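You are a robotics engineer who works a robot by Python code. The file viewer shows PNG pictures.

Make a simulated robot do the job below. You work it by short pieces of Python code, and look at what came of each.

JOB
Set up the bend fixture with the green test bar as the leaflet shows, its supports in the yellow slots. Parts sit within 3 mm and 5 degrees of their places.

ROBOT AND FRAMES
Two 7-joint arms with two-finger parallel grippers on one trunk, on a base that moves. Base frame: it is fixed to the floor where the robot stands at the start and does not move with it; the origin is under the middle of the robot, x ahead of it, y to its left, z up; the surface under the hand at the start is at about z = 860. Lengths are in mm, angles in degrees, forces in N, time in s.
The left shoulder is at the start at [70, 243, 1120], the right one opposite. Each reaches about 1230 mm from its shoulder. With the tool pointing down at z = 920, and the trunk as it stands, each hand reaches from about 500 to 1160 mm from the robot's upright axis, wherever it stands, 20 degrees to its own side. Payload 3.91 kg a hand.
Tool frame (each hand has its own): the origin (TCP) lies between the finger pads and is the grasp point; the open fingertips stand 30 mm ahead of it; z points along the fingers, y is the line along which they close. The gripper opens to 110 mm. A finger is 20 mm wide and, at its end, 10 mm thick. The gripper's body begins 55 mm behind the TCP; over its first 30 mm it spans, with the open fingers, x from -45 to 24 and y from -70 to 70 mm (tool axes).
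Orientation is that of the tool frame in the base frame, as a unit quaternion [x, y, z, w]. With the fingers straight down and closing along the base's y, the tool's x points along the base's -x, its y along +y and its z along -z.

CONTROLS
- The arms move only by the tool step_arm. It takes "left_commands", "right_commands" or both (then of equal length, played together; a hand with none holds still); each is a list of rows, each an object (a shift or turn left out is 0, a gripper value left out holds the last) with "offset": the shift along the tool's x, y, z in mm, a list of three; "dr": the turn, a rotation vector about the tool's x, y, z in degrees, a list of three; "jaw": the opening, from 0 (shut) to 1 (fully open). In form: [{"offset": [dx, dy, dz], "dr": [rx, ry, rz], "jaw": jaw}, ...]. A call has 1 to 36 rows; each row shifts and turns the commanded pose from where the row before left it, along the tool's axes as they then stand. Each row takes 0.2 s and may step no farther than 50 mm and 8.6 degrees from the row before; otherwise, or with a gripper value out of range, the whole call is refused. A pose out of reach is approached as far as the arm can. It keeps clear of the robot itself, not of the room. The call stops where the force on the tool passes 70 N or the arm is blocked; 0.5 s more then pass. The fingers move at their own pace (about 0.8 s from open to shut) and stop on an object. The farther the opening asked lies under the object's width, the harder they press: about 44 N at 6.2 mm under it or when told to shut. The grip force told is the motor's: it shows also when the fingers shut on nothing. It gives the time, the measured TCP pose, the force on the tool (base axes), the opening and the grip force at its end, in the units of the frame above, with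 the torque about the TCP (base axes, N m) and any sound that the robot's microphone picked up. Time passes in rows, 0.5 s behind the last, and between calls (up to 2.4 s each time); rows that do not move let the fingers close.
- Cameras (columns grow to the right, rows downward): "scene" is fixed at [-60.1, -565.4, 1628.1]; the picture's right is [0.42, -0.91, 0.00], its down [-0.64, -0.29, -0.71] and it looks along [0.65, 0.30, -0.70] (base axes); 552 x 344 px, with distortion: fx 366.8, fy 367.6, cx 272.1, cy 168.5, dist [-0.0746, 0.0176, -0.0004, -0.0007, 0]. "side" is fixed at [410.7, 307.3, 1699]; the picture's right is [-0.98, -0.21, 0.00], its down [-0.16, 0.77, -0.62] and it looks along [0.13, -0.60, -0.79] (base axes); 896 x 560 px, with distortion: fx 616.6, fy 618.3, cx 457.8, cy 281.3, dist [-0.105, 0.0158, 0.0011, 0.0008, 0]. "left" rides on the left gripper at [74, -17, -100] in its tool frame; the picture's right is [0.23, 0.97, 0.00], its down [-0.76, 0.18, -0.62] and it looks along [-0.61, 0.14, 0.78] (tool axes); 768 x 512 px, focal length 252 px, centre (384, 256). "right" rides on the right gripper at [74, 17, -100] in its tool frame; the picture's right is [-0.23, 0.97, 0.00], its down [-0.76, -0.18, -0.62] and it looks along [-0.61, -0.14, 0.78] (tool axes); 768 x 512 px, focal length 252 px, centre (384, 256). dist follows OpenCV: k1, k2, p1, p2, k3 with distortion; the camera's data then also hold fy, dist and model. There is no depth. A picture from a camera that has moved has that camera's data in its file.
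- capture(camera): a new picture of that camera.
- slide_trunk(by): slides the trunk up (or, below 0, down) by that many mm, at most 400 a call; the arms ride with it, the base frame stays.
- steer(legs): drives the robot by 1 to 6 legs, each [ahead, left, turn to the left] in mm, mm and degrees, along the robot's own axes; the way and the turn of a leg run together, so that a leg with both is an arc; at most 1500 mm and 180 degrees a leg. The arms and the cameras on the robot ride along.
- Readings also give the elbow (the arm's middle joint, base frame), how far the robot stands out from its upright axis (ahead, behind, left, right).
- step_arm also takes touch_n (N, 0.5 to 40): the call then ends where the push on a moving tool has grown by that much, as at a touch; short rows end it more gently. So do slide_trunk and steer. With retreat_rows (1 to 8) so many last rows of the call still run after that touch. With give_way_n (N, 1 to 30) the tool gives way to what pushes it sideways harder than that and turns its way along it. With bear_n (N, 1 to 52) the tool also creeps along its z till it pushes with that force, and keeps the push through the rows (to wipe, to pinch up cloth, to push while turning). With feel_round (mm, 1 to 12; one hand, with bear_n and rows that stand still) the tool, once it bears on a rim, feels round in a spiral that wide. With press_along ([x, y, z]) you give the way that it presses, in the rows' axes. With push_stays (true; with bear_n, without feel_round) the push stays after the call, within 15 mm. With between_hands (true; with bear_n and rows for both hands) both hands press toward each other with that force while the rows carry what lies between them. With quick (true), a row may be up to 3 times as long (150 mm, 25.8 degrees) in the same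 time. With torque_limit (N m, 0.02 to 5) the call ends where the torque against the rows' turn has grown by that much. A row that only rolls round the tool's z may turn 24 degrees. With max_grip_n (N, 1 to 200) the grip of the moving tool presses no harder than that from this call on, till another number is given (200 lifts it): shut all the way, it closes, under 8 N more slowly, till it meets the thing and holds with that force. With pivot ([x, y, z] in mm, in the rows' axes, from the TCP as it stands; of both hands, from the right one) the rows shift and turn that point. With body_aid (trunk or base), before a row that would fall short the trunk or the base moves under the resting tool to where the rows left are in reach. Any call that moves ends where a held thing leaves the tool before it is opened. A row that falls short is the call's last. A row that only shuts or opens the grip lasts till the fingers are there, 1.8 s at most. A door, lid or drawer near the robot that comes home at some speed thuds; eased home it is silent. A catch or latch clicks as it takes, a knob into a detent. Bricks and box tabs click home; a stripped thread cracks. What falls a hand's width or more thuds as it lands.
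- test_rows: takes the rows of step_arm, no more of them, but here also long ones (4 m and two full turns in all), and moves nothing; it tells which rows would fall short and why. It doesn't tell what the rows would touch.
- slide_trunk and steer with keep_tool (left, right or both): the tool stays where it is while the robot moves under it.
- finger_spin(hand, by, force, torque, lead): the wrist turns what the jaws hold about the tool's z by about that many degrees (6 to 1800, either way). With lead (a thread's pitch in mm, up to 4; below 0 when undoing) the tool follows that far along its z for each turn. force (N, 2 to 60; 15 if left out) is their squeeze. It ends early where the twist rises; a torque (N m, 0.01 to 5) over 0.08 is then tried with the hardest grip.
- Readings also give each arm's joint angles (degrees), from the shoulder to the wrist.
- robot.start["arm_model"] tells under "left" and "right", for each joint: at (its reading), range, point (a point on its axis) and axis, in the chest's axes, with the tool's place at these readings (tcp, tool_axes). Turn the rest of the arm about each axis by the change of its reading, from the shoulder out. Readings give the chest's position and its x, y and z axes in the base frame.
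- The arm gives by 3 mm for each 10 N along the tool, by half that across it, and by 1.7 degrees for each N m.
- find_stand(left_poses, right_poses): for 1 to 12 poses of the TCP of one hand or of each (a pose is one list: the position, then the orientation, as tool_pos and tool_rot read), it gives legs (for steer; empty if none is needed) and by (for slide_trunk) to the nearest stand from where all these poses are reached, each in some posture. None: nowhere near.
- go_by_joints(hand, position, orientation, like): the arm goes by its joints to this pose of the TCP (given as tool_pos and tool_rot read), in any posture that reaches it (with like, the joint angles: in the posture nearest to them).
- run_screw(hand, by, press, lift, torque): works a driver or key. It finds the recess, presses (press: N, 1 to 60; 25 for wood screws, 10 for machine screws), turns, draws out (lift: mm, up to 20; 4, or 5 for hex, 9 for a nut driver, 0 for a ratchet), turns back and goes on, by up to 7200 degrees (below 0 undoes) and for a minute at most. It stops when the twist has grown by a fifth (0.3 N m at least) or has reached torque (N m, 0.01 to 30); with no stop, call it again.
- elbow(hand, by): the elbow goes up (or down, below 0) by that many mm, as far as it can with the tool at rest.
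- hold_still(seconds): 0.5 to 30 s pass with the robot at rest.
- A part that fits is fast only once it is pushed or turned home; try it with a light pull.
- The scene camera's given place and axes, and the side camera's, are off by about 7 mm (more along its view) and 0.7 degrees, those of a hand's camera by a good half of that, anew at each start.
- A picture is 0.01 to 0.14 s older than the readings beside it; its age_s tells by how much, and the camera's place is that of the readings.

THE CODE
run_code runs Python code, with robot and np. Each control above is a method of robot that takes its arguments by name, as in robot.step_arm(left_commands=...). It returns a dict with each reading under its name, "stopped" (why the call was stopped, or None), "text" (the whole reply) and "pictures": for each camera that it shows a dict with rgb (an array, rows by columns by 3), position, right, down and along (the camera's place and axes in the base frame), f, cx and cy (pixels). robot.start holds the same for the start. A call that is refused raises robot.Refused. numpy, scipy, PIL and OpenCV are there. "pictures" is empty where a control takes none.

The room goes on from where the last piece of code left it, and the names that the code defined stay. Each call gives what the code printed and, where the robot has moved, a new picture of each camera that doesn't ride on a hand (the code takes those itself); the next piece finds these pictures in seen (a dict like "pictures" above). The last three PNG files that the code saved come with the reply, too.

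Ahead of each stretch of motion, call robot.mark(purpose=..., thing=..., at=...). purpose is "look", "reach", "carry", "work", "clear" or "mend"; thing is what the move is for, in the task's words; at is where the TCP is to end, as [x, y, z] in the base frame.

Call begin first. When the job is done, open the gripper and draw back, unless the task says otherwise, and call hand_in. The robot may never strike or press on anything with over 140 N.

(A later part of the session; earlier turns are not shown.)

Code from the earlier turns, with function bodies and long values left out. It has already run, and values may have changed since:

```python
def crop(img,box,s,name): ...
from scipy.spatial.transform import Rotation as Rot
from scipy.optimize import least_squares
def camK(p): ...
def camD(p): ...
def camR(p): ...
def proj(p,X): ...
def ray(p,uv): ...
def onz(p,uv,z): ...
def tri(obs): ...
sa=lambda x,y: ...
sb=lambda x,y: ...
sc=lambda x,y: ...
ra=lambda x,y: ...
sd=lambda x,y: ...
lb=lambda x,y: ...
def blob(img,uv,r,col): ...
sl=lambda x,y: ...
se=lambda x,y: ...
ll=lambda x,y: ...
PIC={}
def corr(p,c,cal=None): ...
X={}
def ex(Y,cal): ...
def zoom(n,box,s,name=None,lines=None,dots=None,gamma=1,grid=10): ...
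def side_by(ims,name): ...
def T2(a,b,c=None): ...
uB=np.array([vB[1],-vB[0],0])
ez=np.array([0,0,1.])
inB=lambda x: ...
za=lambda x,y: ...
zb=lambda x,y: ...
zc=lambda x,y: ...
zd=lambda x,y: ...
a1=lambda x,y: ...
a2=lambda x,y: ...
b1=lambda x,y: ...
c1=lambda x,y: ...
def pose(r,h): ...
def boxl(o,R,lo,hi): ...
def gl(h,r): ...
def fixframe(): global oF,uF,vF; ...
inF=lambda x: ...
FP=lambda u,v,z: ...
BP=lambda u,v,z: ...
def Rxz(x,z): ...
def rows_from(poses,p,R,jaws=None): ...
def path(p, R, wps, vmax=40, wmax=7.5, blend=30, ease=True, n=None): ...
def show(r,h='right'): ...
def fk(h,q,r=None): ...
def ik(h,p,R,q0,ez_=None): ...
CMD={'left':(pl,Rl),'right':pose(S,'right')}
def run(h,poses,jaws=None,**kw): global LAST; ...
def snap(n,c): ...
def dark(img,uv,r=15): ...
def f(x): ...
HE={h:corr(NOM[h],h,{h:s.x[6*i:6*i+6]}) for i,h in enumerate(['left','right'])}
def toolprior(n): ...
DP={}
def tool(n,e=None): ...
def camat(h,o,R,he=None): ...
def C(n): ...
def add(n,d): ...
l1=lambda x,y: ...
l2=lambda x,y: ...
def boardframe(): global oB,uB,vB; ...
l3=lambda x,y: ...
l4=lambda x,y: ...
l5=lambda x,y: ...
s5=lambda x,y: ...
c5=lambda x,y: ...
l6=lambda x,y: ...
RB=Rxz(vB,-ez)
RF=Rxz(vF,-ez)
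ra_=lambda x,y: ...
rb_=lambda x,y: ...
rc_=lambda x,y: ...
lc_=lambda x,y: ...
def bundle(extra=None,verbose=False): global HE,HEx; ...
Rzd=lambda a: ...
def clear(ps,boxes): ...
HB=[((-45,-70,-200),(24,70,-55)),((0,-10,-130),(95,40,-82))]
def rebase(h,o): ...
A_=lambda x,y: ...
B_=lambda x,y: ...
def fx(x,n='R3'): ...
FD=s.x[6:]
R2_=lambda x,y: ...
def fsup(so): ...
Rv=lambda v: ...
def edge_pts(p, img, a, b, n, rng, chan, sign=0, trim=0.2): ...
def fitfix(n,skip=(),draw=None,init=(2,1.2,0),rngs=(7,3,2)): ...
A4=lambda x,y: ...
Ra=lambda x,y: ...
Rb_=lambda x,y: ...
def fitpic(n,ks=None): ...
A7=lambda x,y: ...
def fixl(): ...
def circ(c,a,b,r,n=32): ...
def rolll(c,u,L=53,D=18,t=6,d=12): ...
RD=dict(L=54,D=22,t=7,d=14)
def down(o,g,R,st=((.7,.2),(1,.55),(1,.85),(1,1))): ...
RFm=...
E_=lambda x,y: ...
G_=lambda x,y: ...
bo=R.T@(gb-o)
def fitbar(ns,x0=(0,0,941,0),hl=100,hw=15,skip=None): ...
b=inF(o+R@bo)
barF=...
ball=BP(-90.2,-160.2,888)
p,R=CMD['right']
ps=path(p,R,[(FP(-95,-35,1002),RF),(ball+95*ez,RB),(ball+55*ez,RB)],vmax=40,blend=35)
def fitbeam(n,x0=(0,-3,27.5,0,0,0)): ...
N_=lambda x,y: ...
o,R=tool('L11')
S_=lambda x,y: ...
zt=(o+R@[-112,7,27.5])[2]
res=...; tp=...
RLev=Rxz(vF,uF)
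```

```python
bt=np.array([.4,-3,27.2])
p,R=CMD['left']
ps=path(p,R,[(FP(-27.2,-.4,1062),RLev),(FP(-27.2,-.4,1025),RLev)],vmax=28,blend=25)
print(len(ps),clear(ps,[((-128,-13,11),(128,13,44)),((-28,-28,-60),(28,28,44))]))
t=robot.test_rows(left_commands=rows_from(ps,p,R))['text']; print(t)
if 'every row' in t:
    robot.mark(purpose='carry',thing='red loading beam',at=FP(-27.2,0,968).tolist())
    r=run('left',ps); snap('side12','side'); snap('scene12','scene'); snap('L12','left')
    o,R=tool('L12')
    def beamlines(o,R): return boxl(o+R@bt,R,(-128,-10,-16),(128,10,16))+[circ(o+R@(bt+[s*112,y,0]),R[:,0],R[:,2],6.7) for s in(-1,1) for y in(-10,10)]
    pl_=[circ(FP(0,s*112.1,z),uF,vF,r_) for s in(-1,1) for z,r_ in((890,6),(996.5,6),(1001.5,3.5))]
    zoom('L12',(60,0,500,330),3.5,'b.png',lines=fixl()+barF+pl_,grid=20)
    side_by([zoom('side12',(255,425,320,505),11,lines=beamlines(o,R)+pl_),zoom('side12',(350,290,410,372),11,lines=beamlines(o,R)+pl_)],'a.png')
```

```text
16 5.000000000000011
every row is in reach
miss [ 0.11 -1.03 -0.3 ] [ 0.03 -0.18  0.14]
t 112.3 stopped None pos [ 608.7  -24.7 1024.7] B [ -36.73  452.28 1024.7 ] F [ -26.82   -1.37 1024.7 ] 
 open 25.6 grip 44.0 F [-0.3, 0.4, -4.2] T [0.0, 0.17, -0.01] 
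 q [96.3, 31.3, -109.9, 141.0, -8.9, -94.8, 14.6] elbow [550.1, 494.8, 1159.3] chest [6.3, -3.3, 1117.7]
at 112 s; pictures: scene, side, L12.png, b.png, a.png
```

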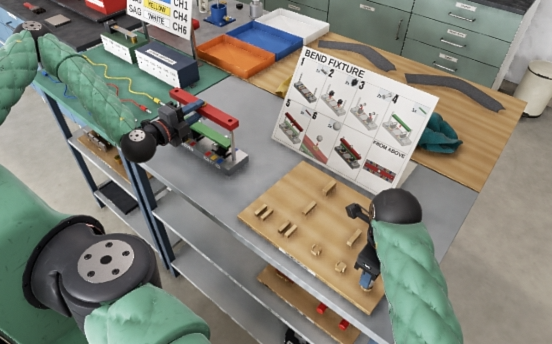

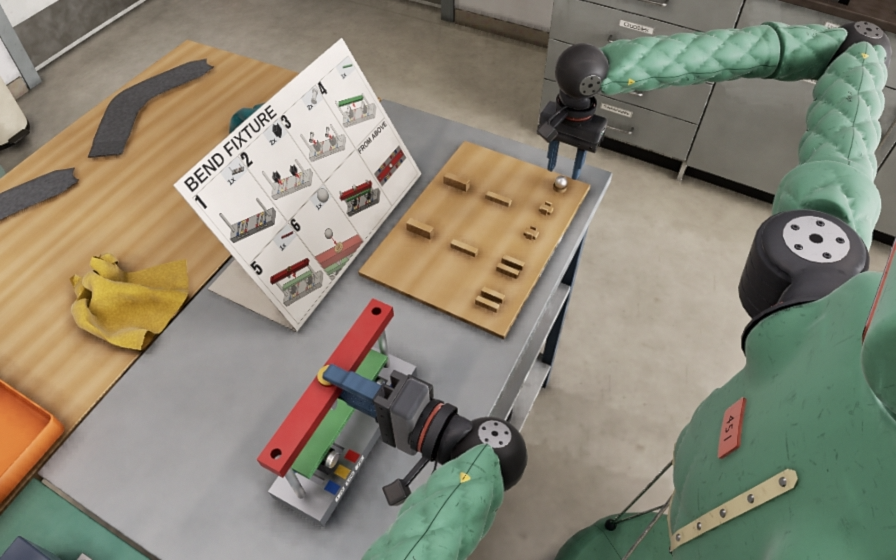

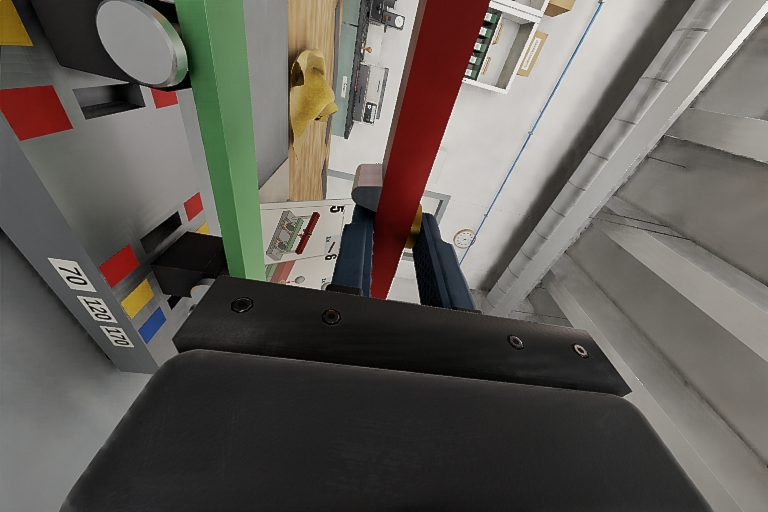

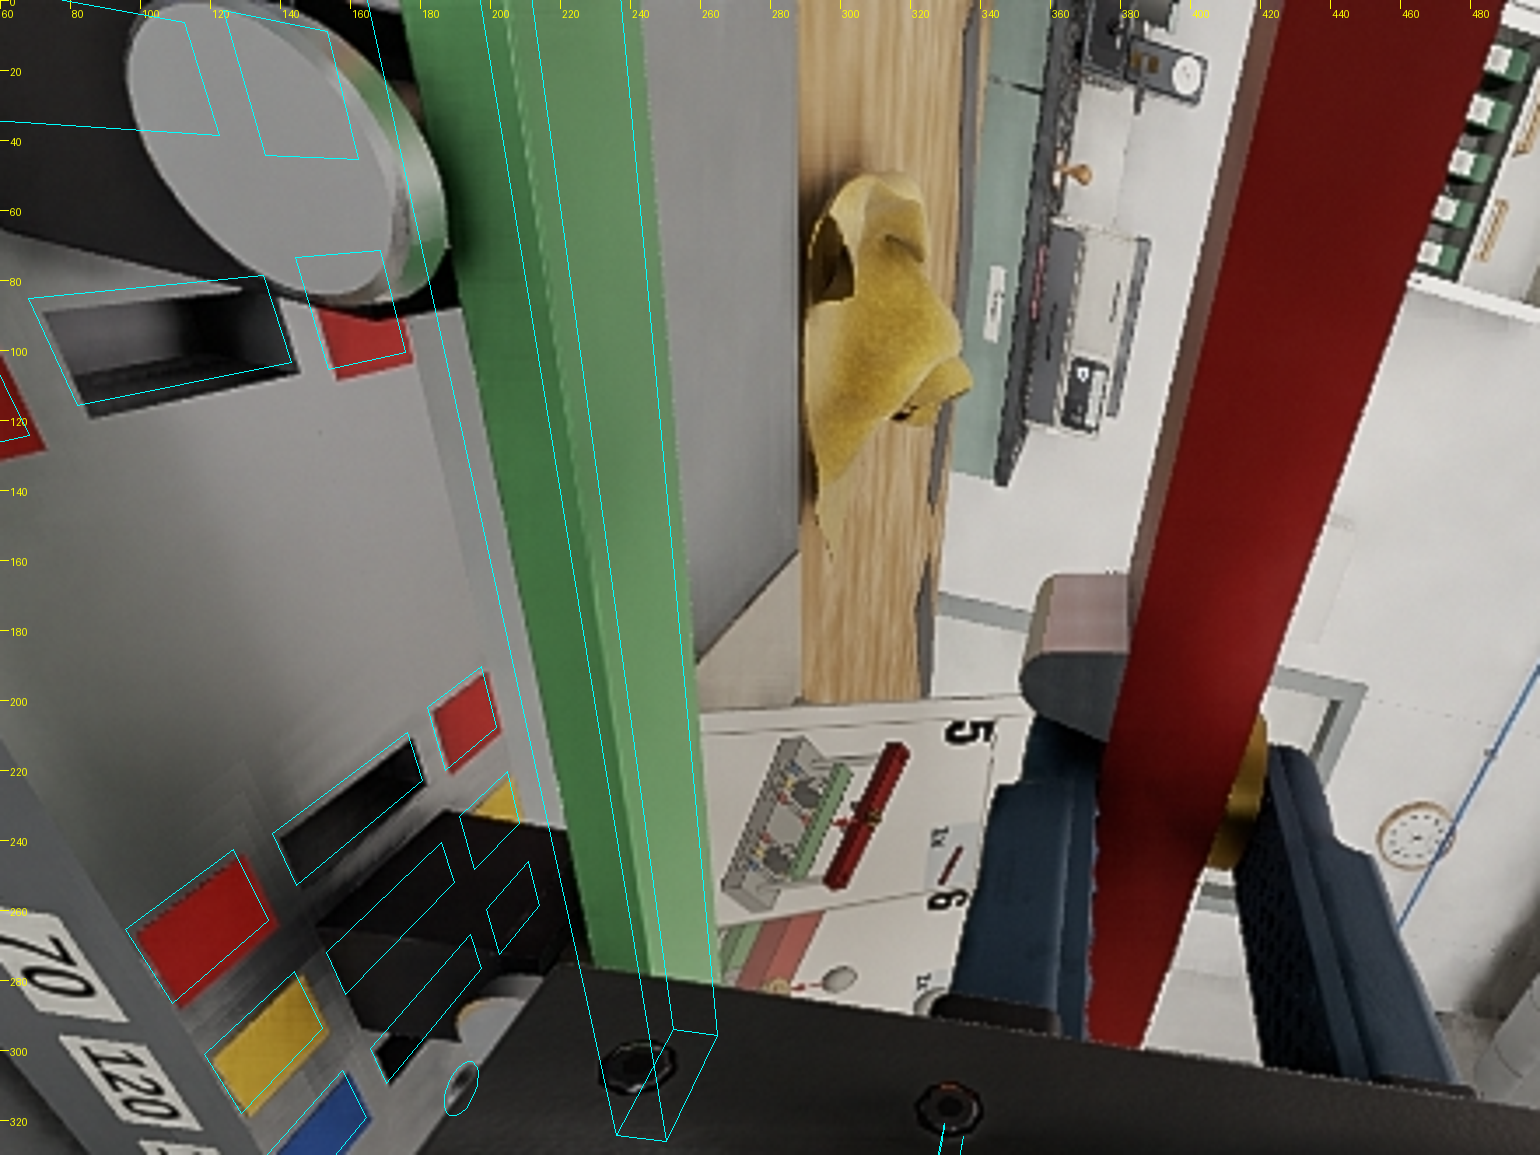

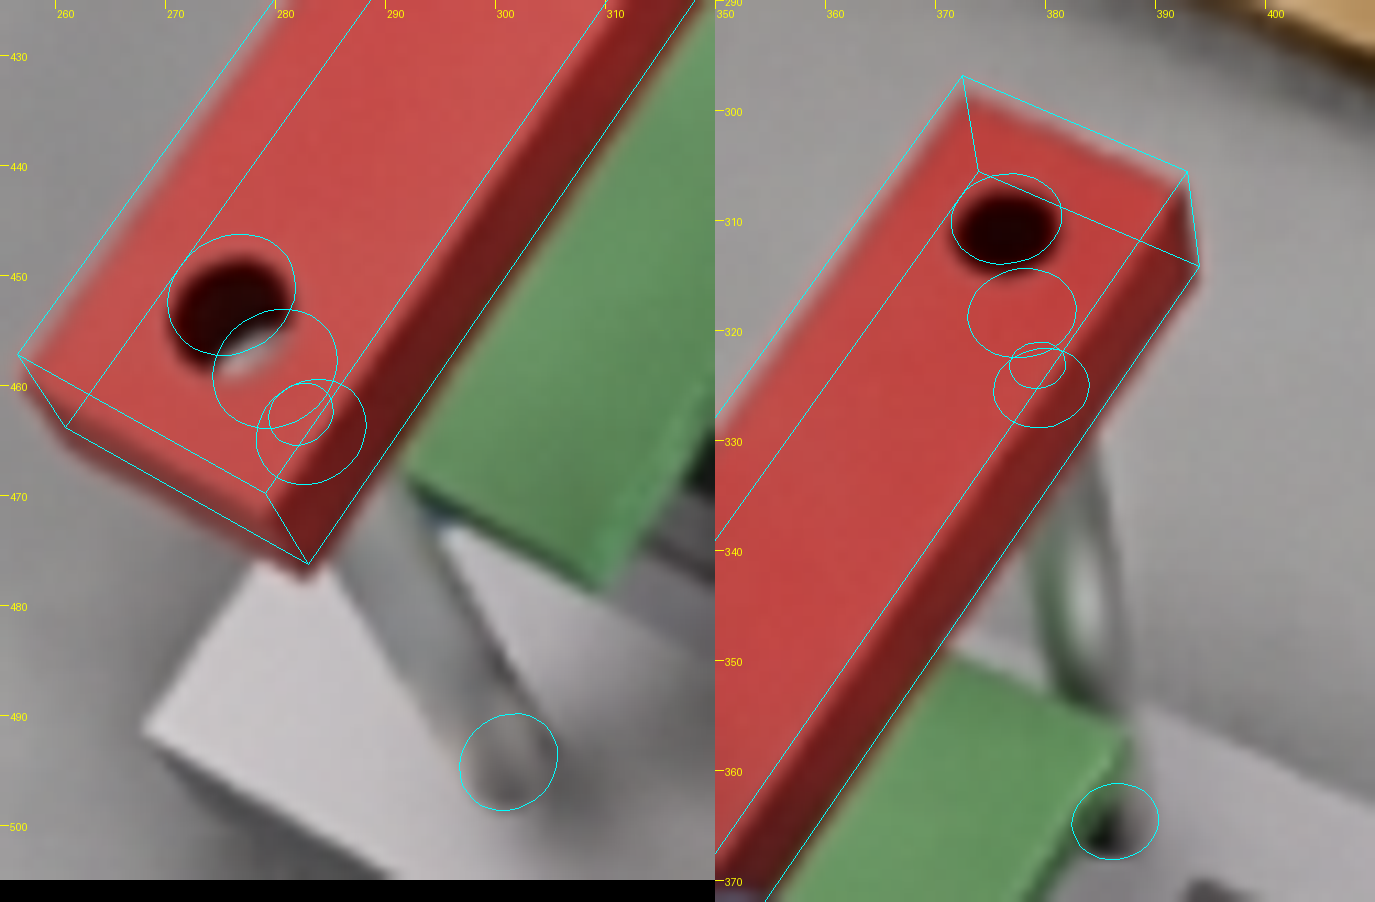

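```python
H_=lambda x,y:(60+x/3.5,y/3.5)
def fp(k,s,c,du,dv): return FP(du*FD[0],c+dv*FD[1],oF[2]) if k=='s' else FP(s*FD[2]+du*FD[3],c+dv*FD[4],oF[2])
ob=[('s',0,35,-1,1,H_(41,312)),('s',0,35,-1,-1,H_(90,418)),('s',0,35,1,-1,H_(301,373)),('m',1,35,-1,-1,H_(338,380)),('m',1,35,1,-1,H_(414,362)),('m',-1,35,1,-1,H_(47,449)),
('m',1,-35,-1,1,H_(431,712)),('m',1,-35,1,1,H_(487,672)),('m',1,-35,1,-1,H_(502,733)),('m',1,-35,-1,-1,H_(450,775)),
('s',0,-35,-1,1,H_(279,837)),('s',0,-35,1,1,H_(412,738)),('s',0,-35,1,-1,H_(428,784)),('s',0,-35,-1,-1,H_(302,888)),
('m',-1,-35,-1,1,H_(133,934)),('m',-1,-35,1,1,H_(243,855)),('m',-1,-35,1,-1,H_(277,925)),('m',-1,-35,-1,-1,H_(180,1008)),
('m',-1,-60,-1,1,H_(211,1056)),('m',-1,-60,1,1,H_(302,974)),('m',-1,-60,1,-1,H_(330,1032)),('m',-1,-60,-1,-1,H_(249,1117))]
Y=np.array([fp(*a[:5]) for a in ob]); U=np.array([a[5] for a in ob])
s=least_squares(lambda e:np.r_[e/[3,3,3,.25,.25,.3],((proj(camat('left',*tool('L12',e)),Y)-U)/.35).ravel()],np.zeros(6)); DP['L12']=s.x; print(s.x,np.abs(s.fun).max())
def holes(n):
    o,R=tool(n); print(n,'tool',inF(o),'rot err',np.degrees(Rot.from_matrix(R.T@RLev).as_rotvec()),'holes bottom',[inF(o+R@(bt+[a*112,-10,0])) for a in(1,-1)]); return o,R
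o,R=holes('L12')
def holec(n,Y):
    p=C(n); img=PIC[n][0]['rgb'].astype(float); ch=img[...,0]-img[...,1]; c=Y.copy()
    for it in range(3):
        P_=circ(c,uF,vF,6.7,24); E=[]
        for a,b in zip(P_[:-1],P_[1:]): E+=edge_pts(p,img,a,b,1,2.5,ch,0,.5)
        Q_=np.array([onz(p,e[1],Y[2]) for e in E]); s=least_squares(lambda x:np.linalg.norm(Q_[:,:2]-x[:2],axis=1)-x[2],[c[0],c[1],6.7],loss='soft_l1',f_scale=.4); c[:2]=s.x[:2]
    return inF(c),round(s.x[2]*2,2)
print('side',[holec('side12',o+R@(bt+[a*112,10,0])) for a in(1,-1)])
print('posts',inF(X['pL']),inF(X['pR']),inF(onz(C('side'),(282.6,462.6),1001.5)),inF(onz(C('side'),(379.4,323.3),1001.5)))
for nm,pp_,u_ in [('bar near bottom',[(405,20),(590,950)],-15),('bar near top',[(512,20),(652,950)],-15),('bar far top',[(643,20),(718,950)],15)]:
    for a in pp_:
        o_,d_=ray(C('L12'),H_(*a)); print(nm,inF(o_+d_*(u_-inF(o_)[0])/(d_@uF)))
zoom('scene12',(160,78,260,180),11,'c.png',lines=beamlines(o,R)+pl_)
zoom('L12',(60,0,400,330),3.5,'b.png',lines=fixl()+barF+rolll(FP(0,60,924),uF,**RD),grid=20)
```

```text
[ 0.32  1.36 -0.21  0.01  0.22  0.02] 3.0612975937047184
L12 tool [ -26.19    0.47 1024.64] rot err [-0.12 -0.14 -0.09] holes bottom [array([   0.71,  112.96, 1011.77]), array([   1.25, -111.04, 1011.41])]
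side [(array([  -0.62,  113.52, 1031.77]), np.float64(12.26)), (array([   0.3 , -110.81, 1031.41]), np.float64(11.4))]
posts [  -1.15  112.   1001.78] [   0.19 -112.33 1001.35] [  -0.22  111.91 1001.5 ] [  -0.16 -112.02 1001.5 ]
bar near bottom [-15.    73.11 932.91]
bar near bottom [-15.   -45.23 932.45]
bar near top [-15.    75.33 942.53]
bar near top [-15.  -42.9 942.9]
bar far top [ 15.    78.69 942.17]
bar far top [ 15.   -70.73 941.82]
at 112 s; pictures: c.png, b.png
```

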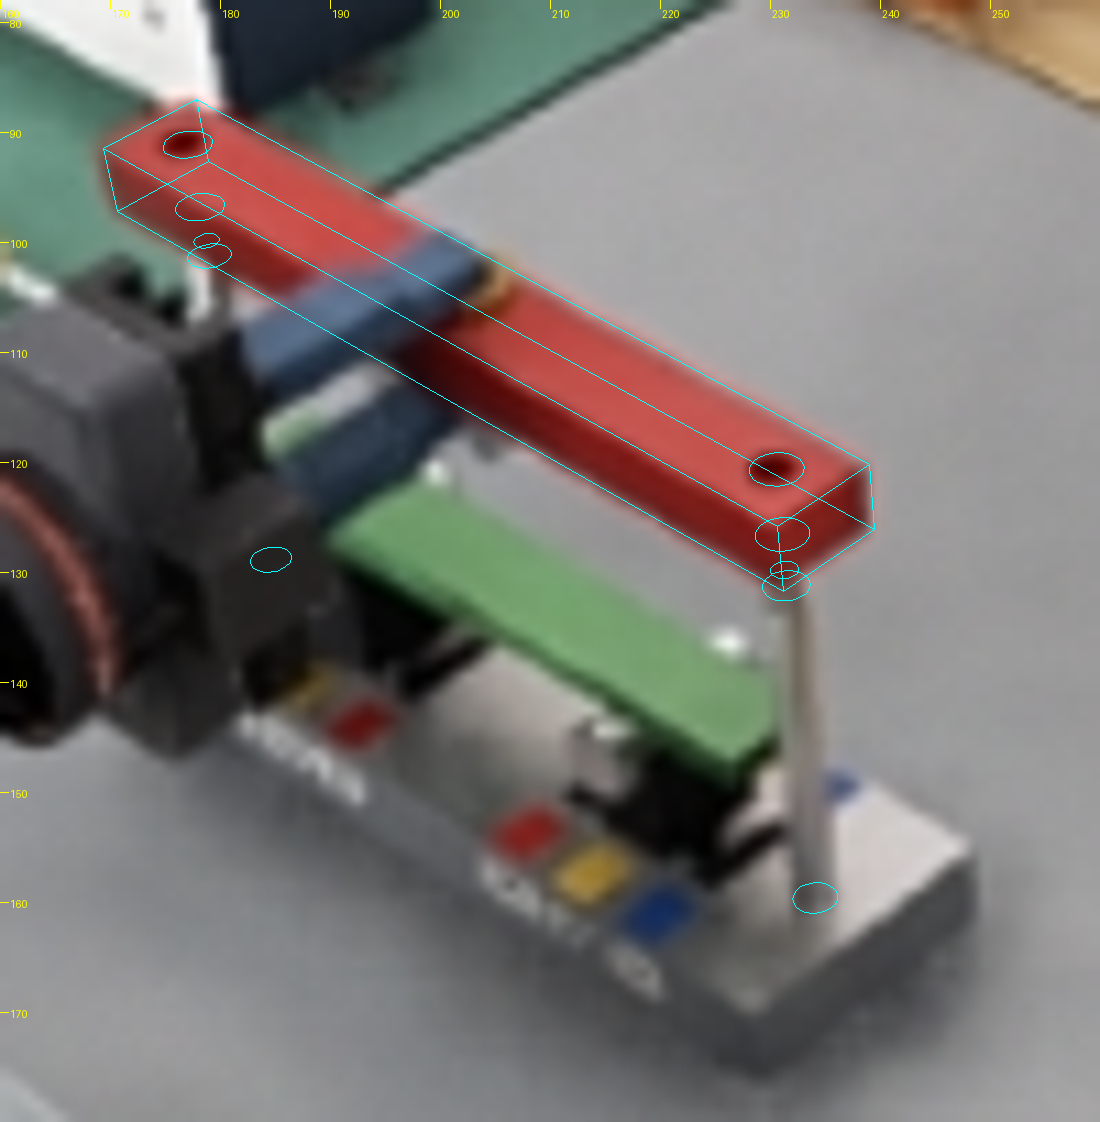

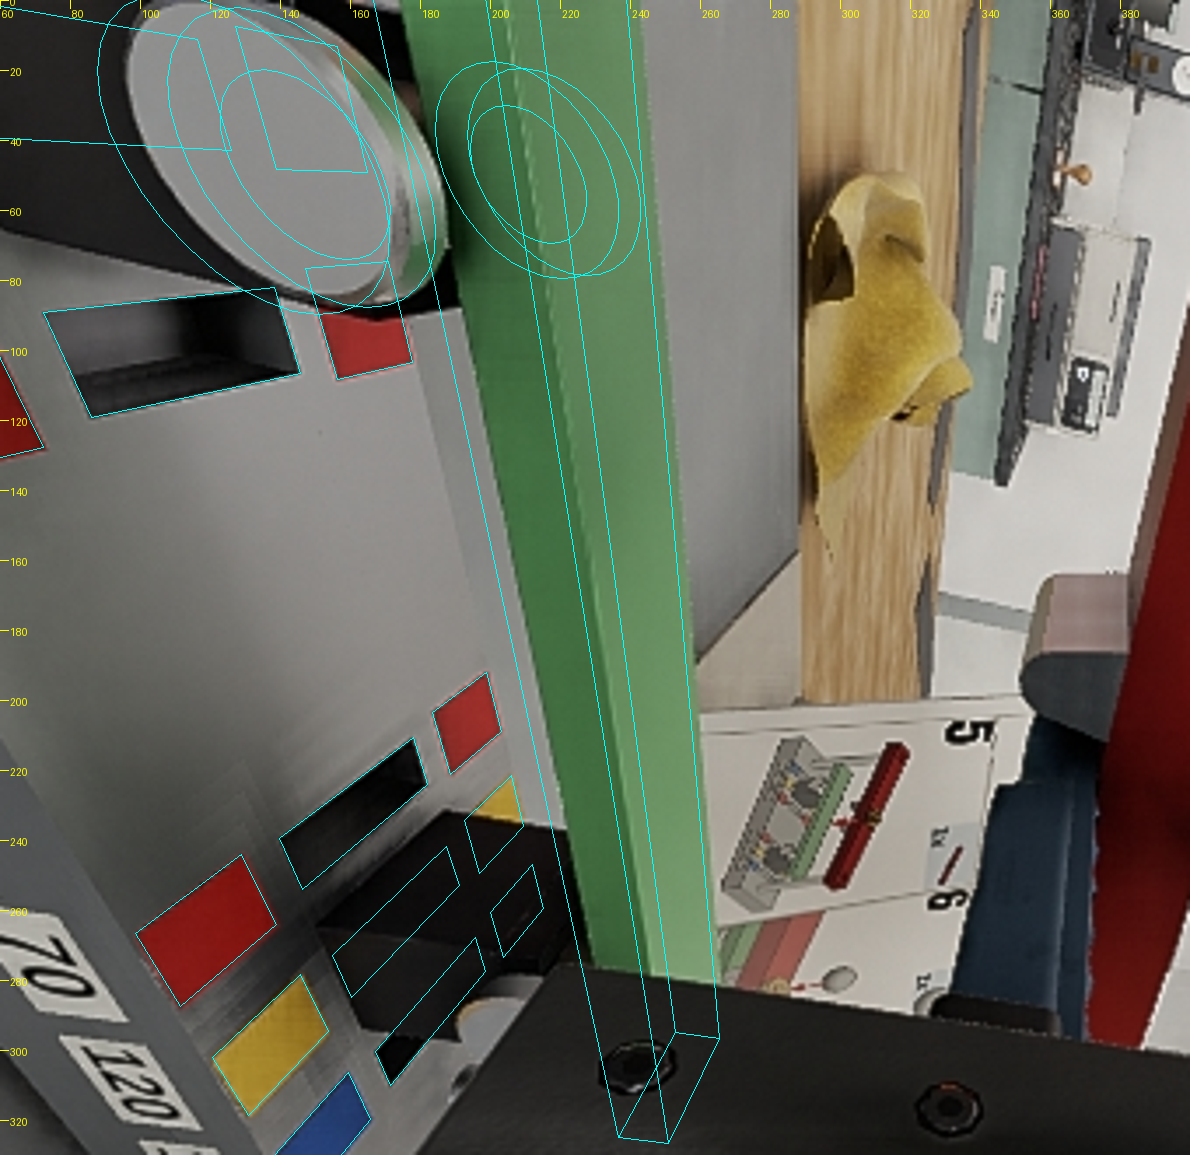

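```python
o,R=tool('L12'); CMD['left']=(o,R); R2=R@Rv([-.1,-.1,-.1])
d=-.6*uF-1.15*vF
r=run('left',[(o+d-3*ez,R2),(o+d-7.5*ez,R2)]); snap('side13','side'); snap('L13','left')
def fitL(n,init,rngs=(6,3,2),feats=None):
    img=PIC[n][0]['rgb'].astype(float); e=np.array(init,float)
    feats=feats or [('s',0,35),('m',1,-35),('s',0,-35),('m',-1,-35),('m',-1,-60),('m',-1,-85),('m',-1,35)]
    for rng in rngs:
        p=camat('left',*tool(n,e)); E=[]
        for k,s_,c in feats:
            cs=[fp(k,s_,c,a,b) for a,b in((-1,-1),(1,-1),(1,1),(-1,1))]; cen=proj(p,np.mean(cs,0))[0]
            ch=img.mean(2) if k=='s' else {35:img[...,1]-img[...,0],60:img[...,2]-img[...,1],85:img[...,0]-img[...,2]}[abs(c)]
            for i in range(4):
                a,b=cs[i],cs[(i+1)%4]; ua,u2=proj(p,[a,b]); dd=u2-ua
                if np.array([dd[1],-dd[0]])@(ua-cen)<0: a,b=b,a
                E+=edge_pts(p,img,a,b,5,rng,ch,1)
        Y=np.array([a[0] for a in E]);U=np.array([a[1] for a in E]);N=np.array([a[2] for a in E])
        s=least_squares(lambda x:np.r_[(x-np.r_[0,0,0,DP['L12'][3:]])/[3,3,3,.15,.15,.15],((proj(camat('left',*tool(n,x)),Y)-U)*N).sum(1)/.5],e,loss='cauchy'); e=s.x
    DP[n]=e; print(n,len(E),e,np.median(np.abs(s.fun[6:]))*.5)
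fitL('L13',DP['L12']); o,R=holes('L13')
print('side',[holec('side13',o+R@(bt+[a*112,10,0])) for a in(1,-1)])
```

```text
miss [-1.11 -0.55 -1.14] [-0.03 -0.25  0.15]
t 113.2 stopped None pos [ 607.8  -24.6 1016. ] B [ -37.62  452.13 1016.  ] F [ -27.72   -1.51 1016.  ] 
 open 25.6 grip 44.2 F [-1.0, 0.2, -4.3] T [0.03, 0.14, 0.03] 
 q [96.0, 31.0, -110.8, 140.8, -9.7, -95.2, 15.1] elbow [551.2, 493.2, 1155.5] chest [6.3, -3.3, 1118.0]
L13 140 [ 1.49  1.05 -0.37  0.01  0.24 -0.13] 0.19287804492273294
L13 tool [ -26.64   -0.04 1016.4 ] rot err [-0.06 -0.08 -0.06] holes bottom [array([   0.38,  112.41, 1003.5 ]), array([   0.7 , -111.59, 1003.25])]
side [(array([  -0.9 ,  112.67, 1023.5 ]), np.float64(12.3)), (array([  -0.08, -111.59, 1023.25]), np.float64(11.5))]
at 113 s; pictures: scene, side, side13.png, L13.png
```

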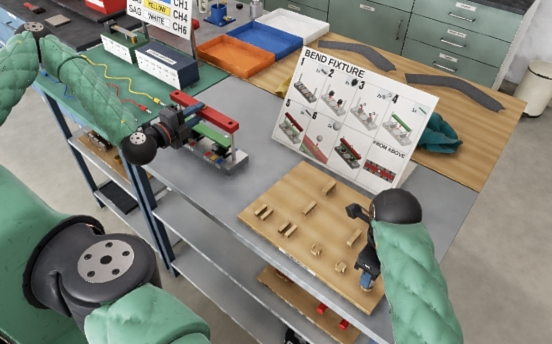

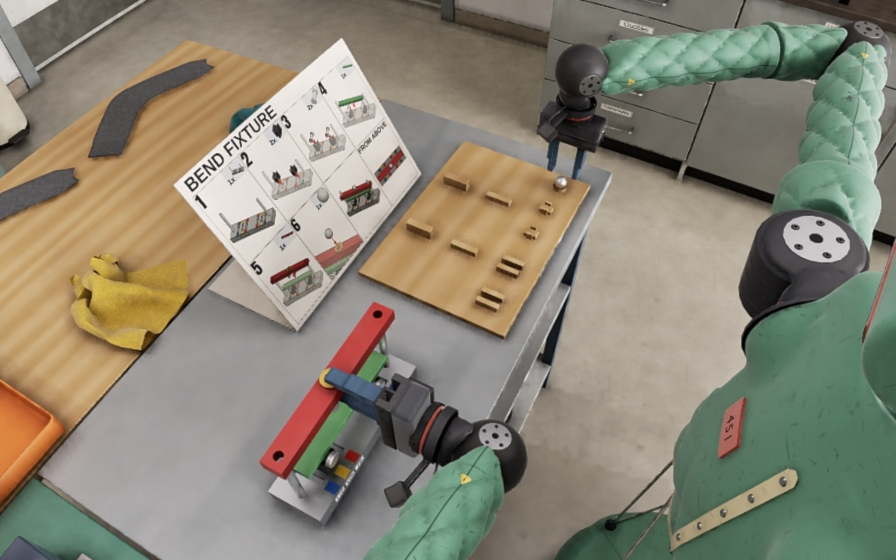

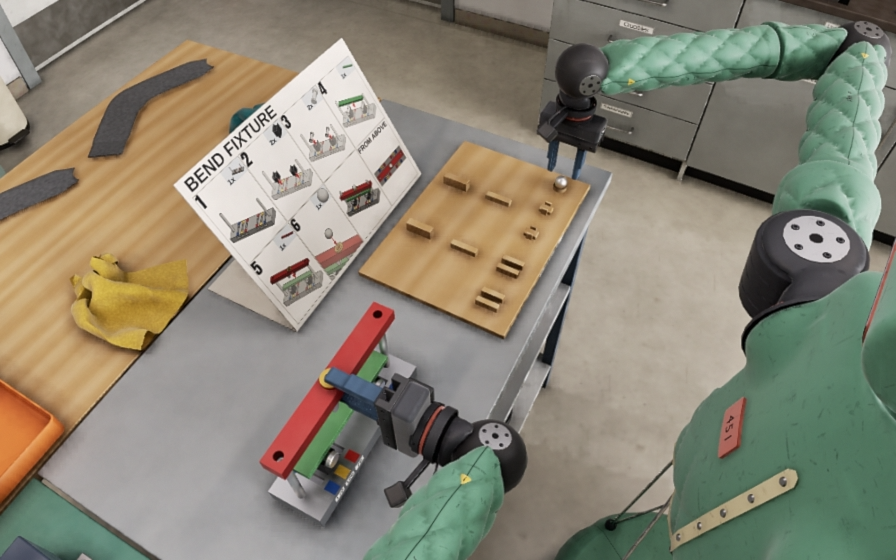

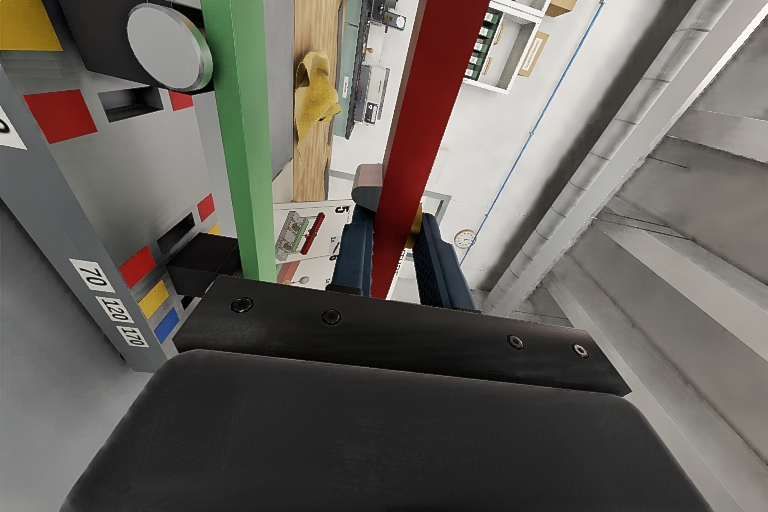

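```python
o,R=tool('L13'); CMD['left']=(o,R)
d=-.25*uF-.5*vF
r=run('left',[(o+d-z*ez,R) for z in (1.5,4,7,10,15,20,25,30,35,40,44,46.5,48,49)],touch_n=6); snap('side14','side'); snap('L14','left')
fitL('L14',DP['L13']); o,R=holes('L14')
side_by([zoom('side14',(255,425,320,505),11,lines=beamlines(o,R)),zoom('side14',(350,290,410,372),11,lines=beamlines(o,R))],'a.png')
```

```text
miss [-0.95 -0.51 29.7 ] [-0.04 -0.22  0.06]
t 115.3 stopped stopped in row 8 (left hand): the force on the tool changed by as much as was asked; the commanded pose now lies on the row's line, as far along as the tool got pos [607.9 -24.4 997.1] B [-37.58 452.35 997.1 ] F [-27.67  -1.29 997.1 ] 
 open 25.6 grip 43.9 F [0.8, -0.8, -3.8] T [0.03, 0.09, -0.13] 
 q [94.2, 30.8, -111.9, 140.2, -12.1, -95.3, 15.4] elbow [552.4, 488.0, 1140.4] chest [6.2, -3.2, 1116.9]
L14 120 [ 1.08  1.17 -0.45 -0.02  0.26 -0.15] 0.19436026750215396
L14 tool [-26.48  -0.1  996.81] rot err [-0.08 -0.   -0.01] holes bottom [array([  0.7 , 112.3 , 983.79]), array([   0.71, -111.7 ,  983.76])]
at 115 s; pictures: scene, side, side14.png, L14.png, a.png
```

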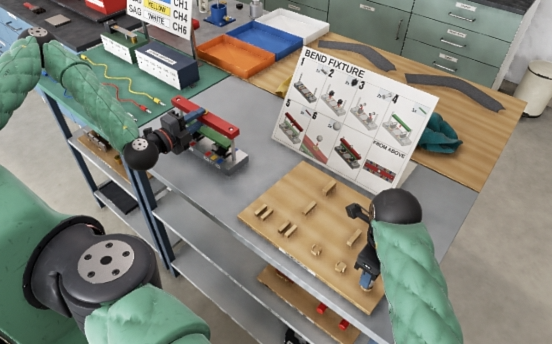

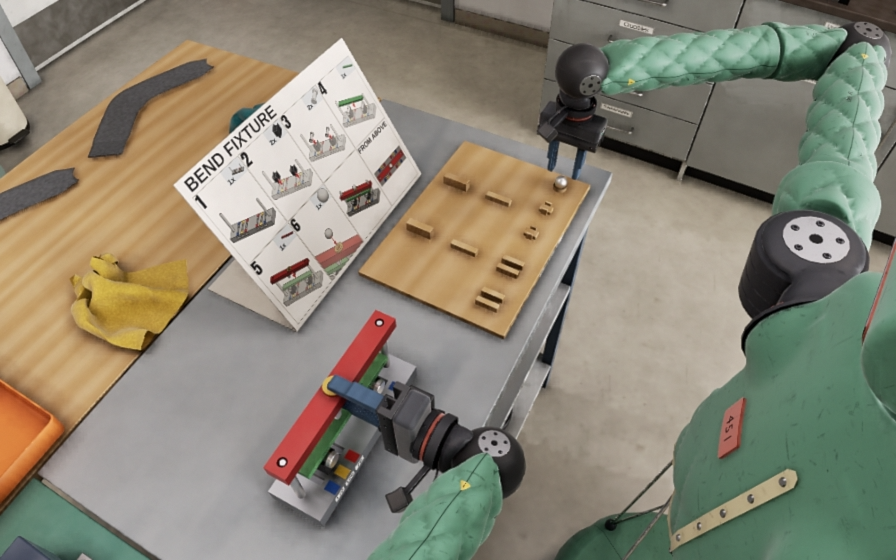

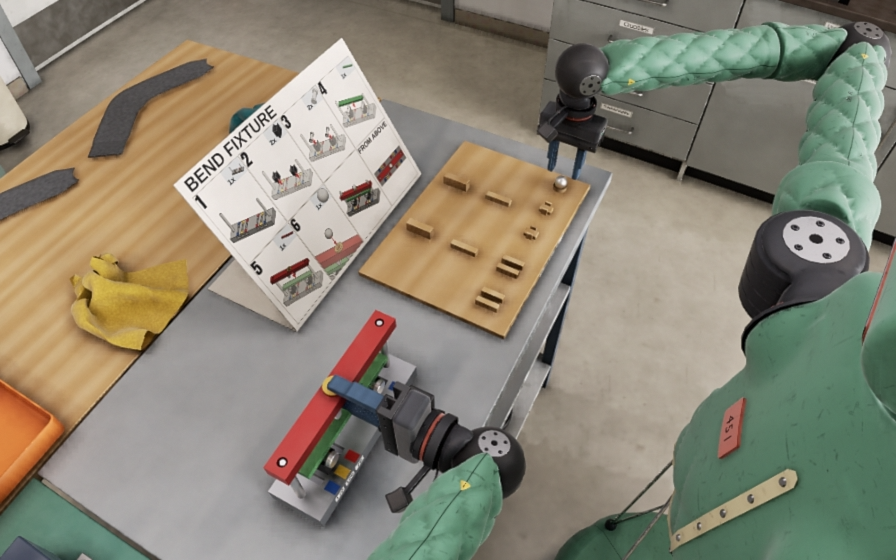

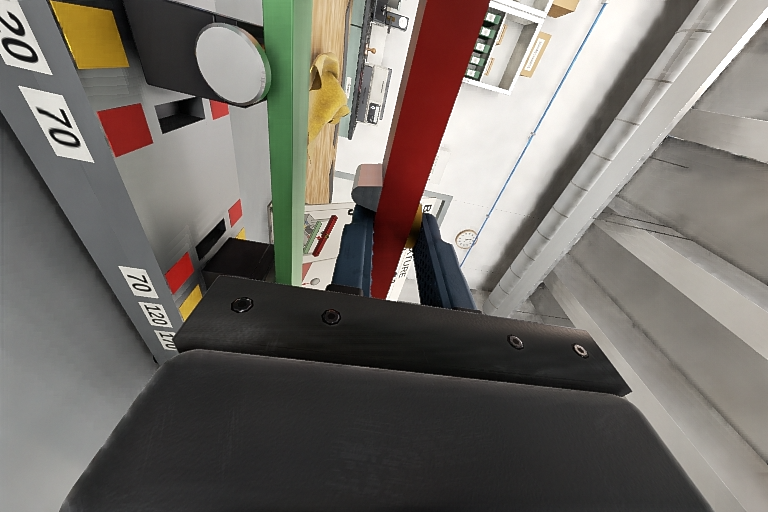

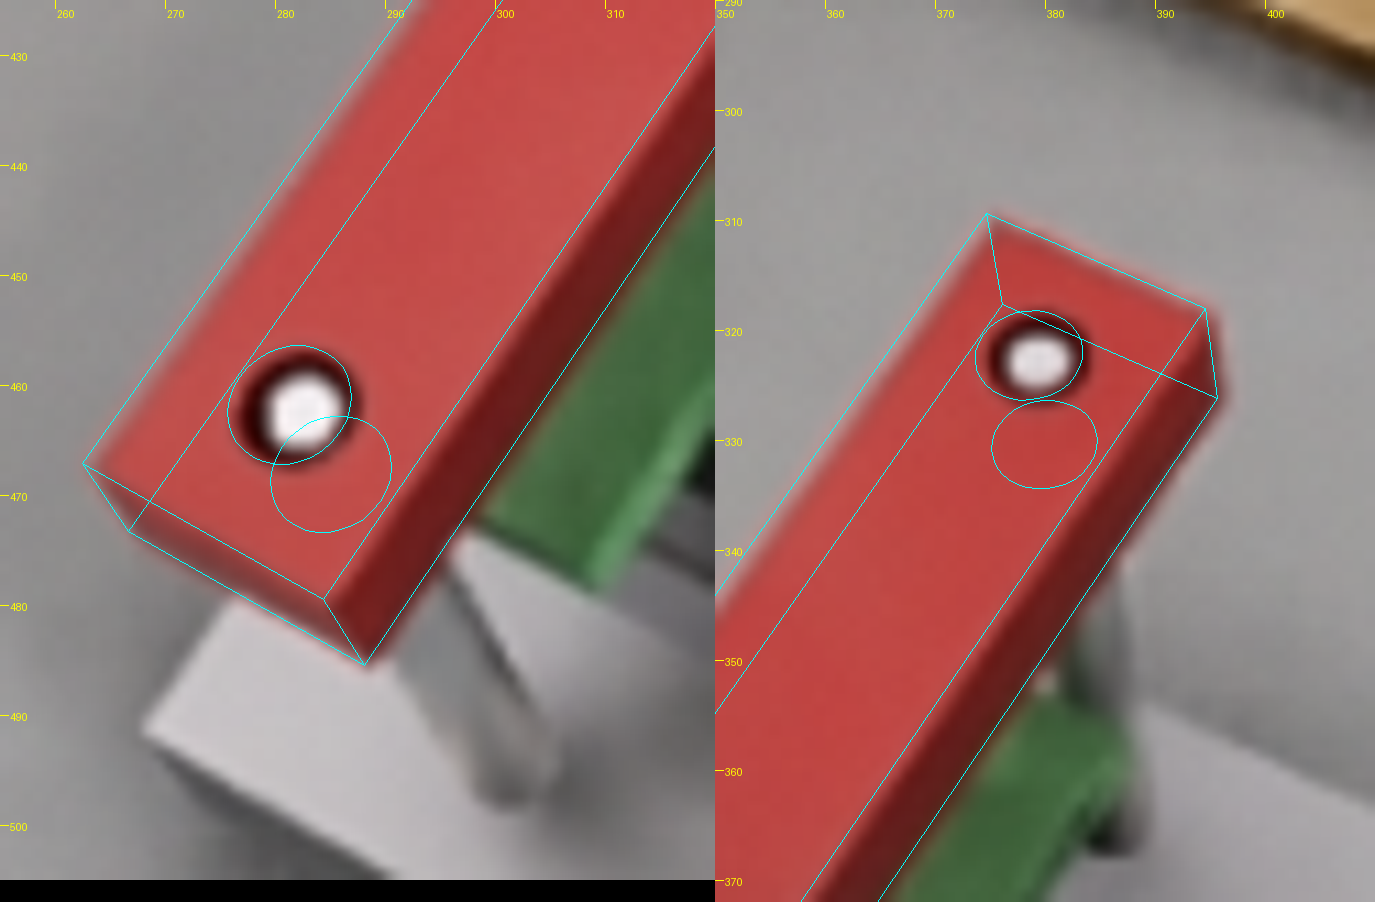

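```python
o,R=tool('L14'); CMD['left']=(o,R)
r=run('left',[(o-z*ez,R) for z in (2,5,9,13,17,21,24,26,27.5,28.5)],touch_n=12,give_way_n=2); snap('side15','side'); snap('L15','left')
fitL('L15',DP['L14'],feats=[('s',0,35),('m',1,-35),('s',0,-35),('m',-1,35),('m',-1,60)]); o,R=holes('L15')
zoom('L15',(290,130,470,310),6,'a.png',gamma=.7)
```

```text
miss [-2.37 -1.93  1.29] [-0.26 -0.05  0.54]
t 117.6 stopped None pos [607.  -25.5 969.6] B [-38.14 451.04 969.6 ] F [-28.25  -2.59 969.6 ] 
 open 25.6 grip 44.7 F [1.7, -3.3, -4.0] T [0.05, 0.13, -0.31] 
 q [91.5, 30.3, -113.4, 139.1, -15.3, -96.1, 15.8] elbow [555.5, 487.7, 1116.7] chest [6.4, -3.3, 1116.9]
L15 100 [ 1.44  1.91 -0.84 -0.07  0.19 -0.19] 0.21974979149253576
L15 tool [-26.76  -0.53 968.63] rot err [-0.13 -0.42  0.26] holes bottom [array([ -0.42, 112.  , 955.05]), array([   1.22, -111.99,  956.08])]
at 118 s; pictures: scene, side, side15.png, L15.png, a.png
```

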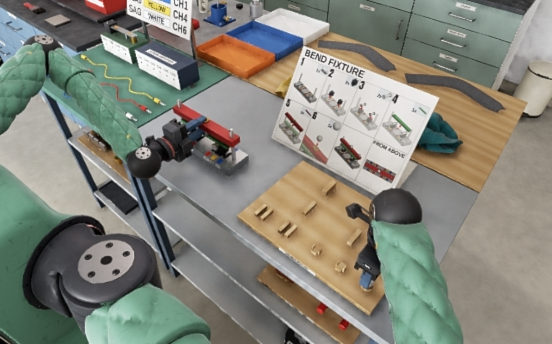

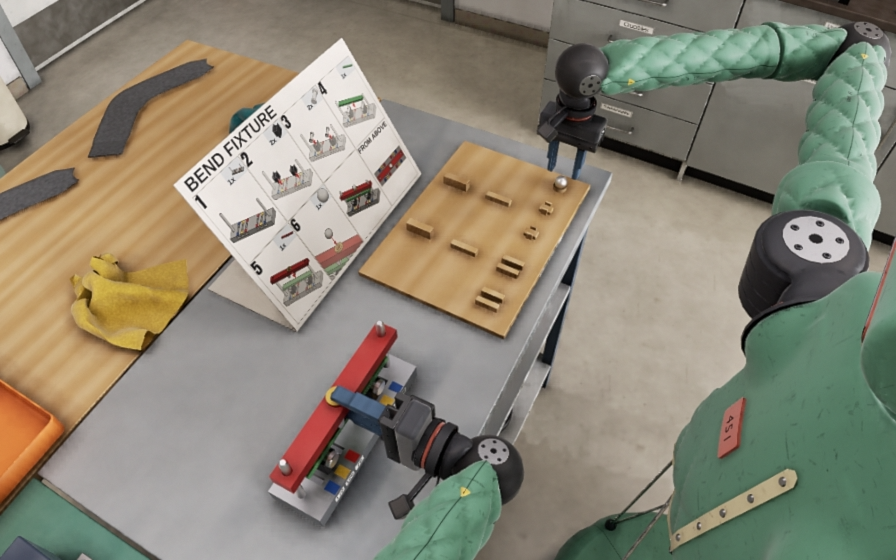

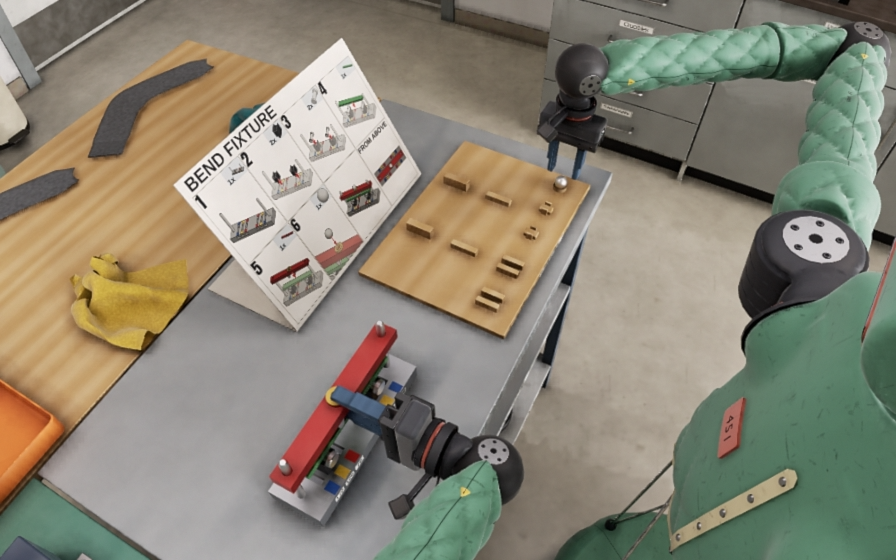

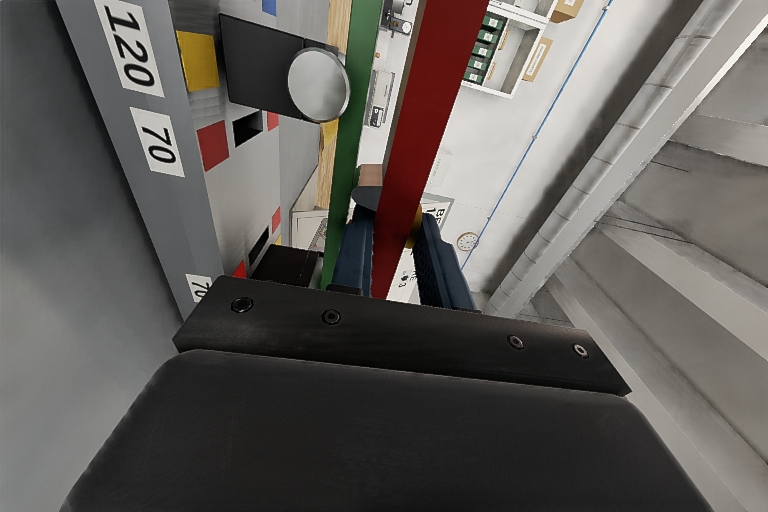

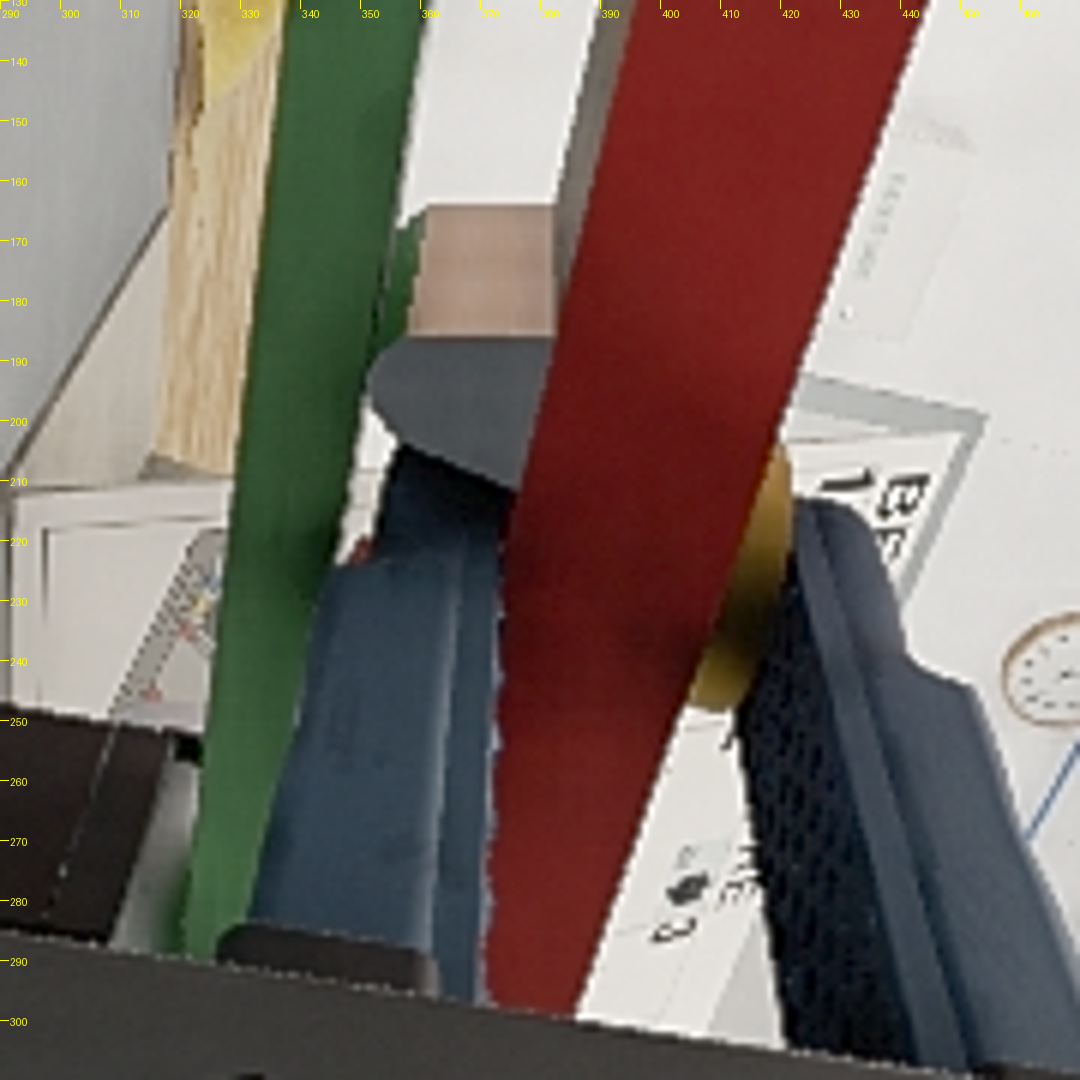

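```python
o,R=tool('L15'); CMD['left']=(o,R)
pit=lambda a:Rot.from_rotvec(np.radians(a)*vF).as_matrix()@RLev
o1=o-.4*ez-.3*vF
out=[(o1,R)]*2+[(o1-a*uF,R) for a in (3,9,17,26,34)]
park=FP(-10,340,1110)
away=path(*out[-1],[(FP(-66,20,1050),pit(15)),(park,pit(45))],vmax=35,blend=35)
t=robot.test_rows(left_commands=rows_from(out+away,o,R))['text']; print(t,len(away),clear(away,[((-10,-32,-55),(10,32,30))]+HB))
if 'every row' in t:
    robot.mark(purpose='clear',thing='red loading beam',at=park.tolist())
    r=run('left',out[:2],jaws=[30.2/110,None]); snap('L16','left')
    zoom('L16',(290,130,470,310),5,'a.png',gamma=.7)
    if np.linalg.norm(r['left_ft_force'])<2.5 and r['left_opening']>28.5:
        r=run('left',out[2:]); snap('L17','left')
```

```text
left hand would fall short: row 9, 10, 11, 12, 13, 14, 15, 16, 17, 18, 19, 21 (row 9: joint 4 at its end (1 is at the shoulder); short by 9.0 mm and 2.0 degrees; another posture of the arm reaches the last pose; with body_aid the robot looks for a place from which the rows are in reach) 14 36.61623868802975
at 118 s; pictures: scene, side
```

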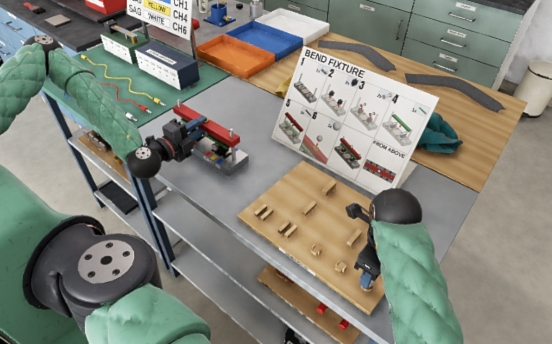

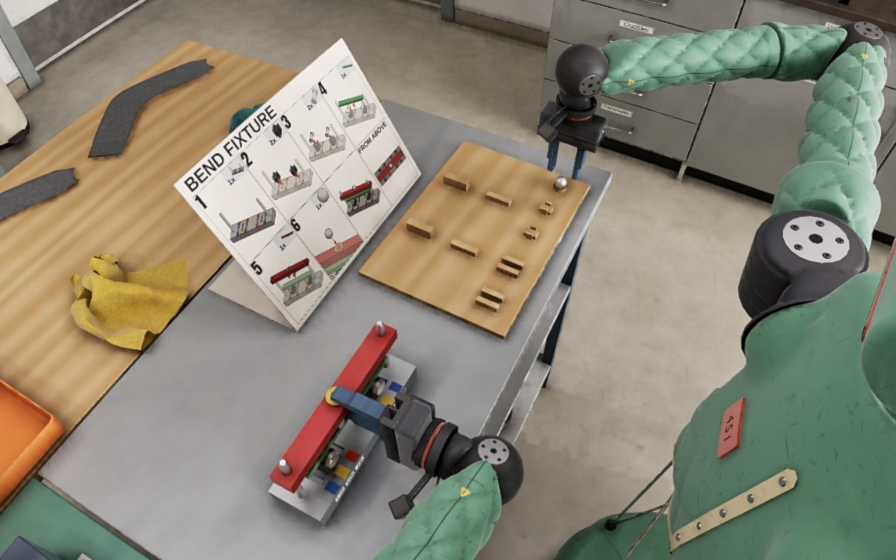

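```python
park=FP(50,330,1110)
cands={'a':[(FP(-62,-22,1015),pit(12)),(FP(-5,0,1085),pit(25)),(park,pit(30))],
'b':[(FP(-61,-30,1020),pit(0)),(FP(0,-10,1070),pit(0)),(FP(20,330,1100),pit(0))],
'c':[(FP(-61,-15,1020),pit(25)),(FP(0,20,1085),pit(35)),(park,pit(35))]}
AW={}
for k,w in cands.items():
    AW[k]=path(*out[-1],w,vmax=32,blend=22)
    m=min(np.linalg.norm(np.maximum(0,np.abs(inF(a+b@[x,y,z])-[0,0,960])-[16,128,24])) for a,b in AW[k] for x in(-10,10) for y in(-25,25) for z in(30,0,-30))
    print(k,robot.test_rows(left_commands=rows_from(out+AW[k],o,R))['text'][:150],len(AW[k]),round(m,1),round(clear(AW[k],[((-10,-32,-55),(10,32,30)),((-45,-60,-200),(24,60,-55)),((0,-45,-130),(95,10,-82))]),1))
```

```text
a every row is in reach 17 16.1 51.1
b every row is in reach 18 14.7 41.4
c every row is in reach 19 15.8 45.3
at 118 s; pictures: scene, side
```

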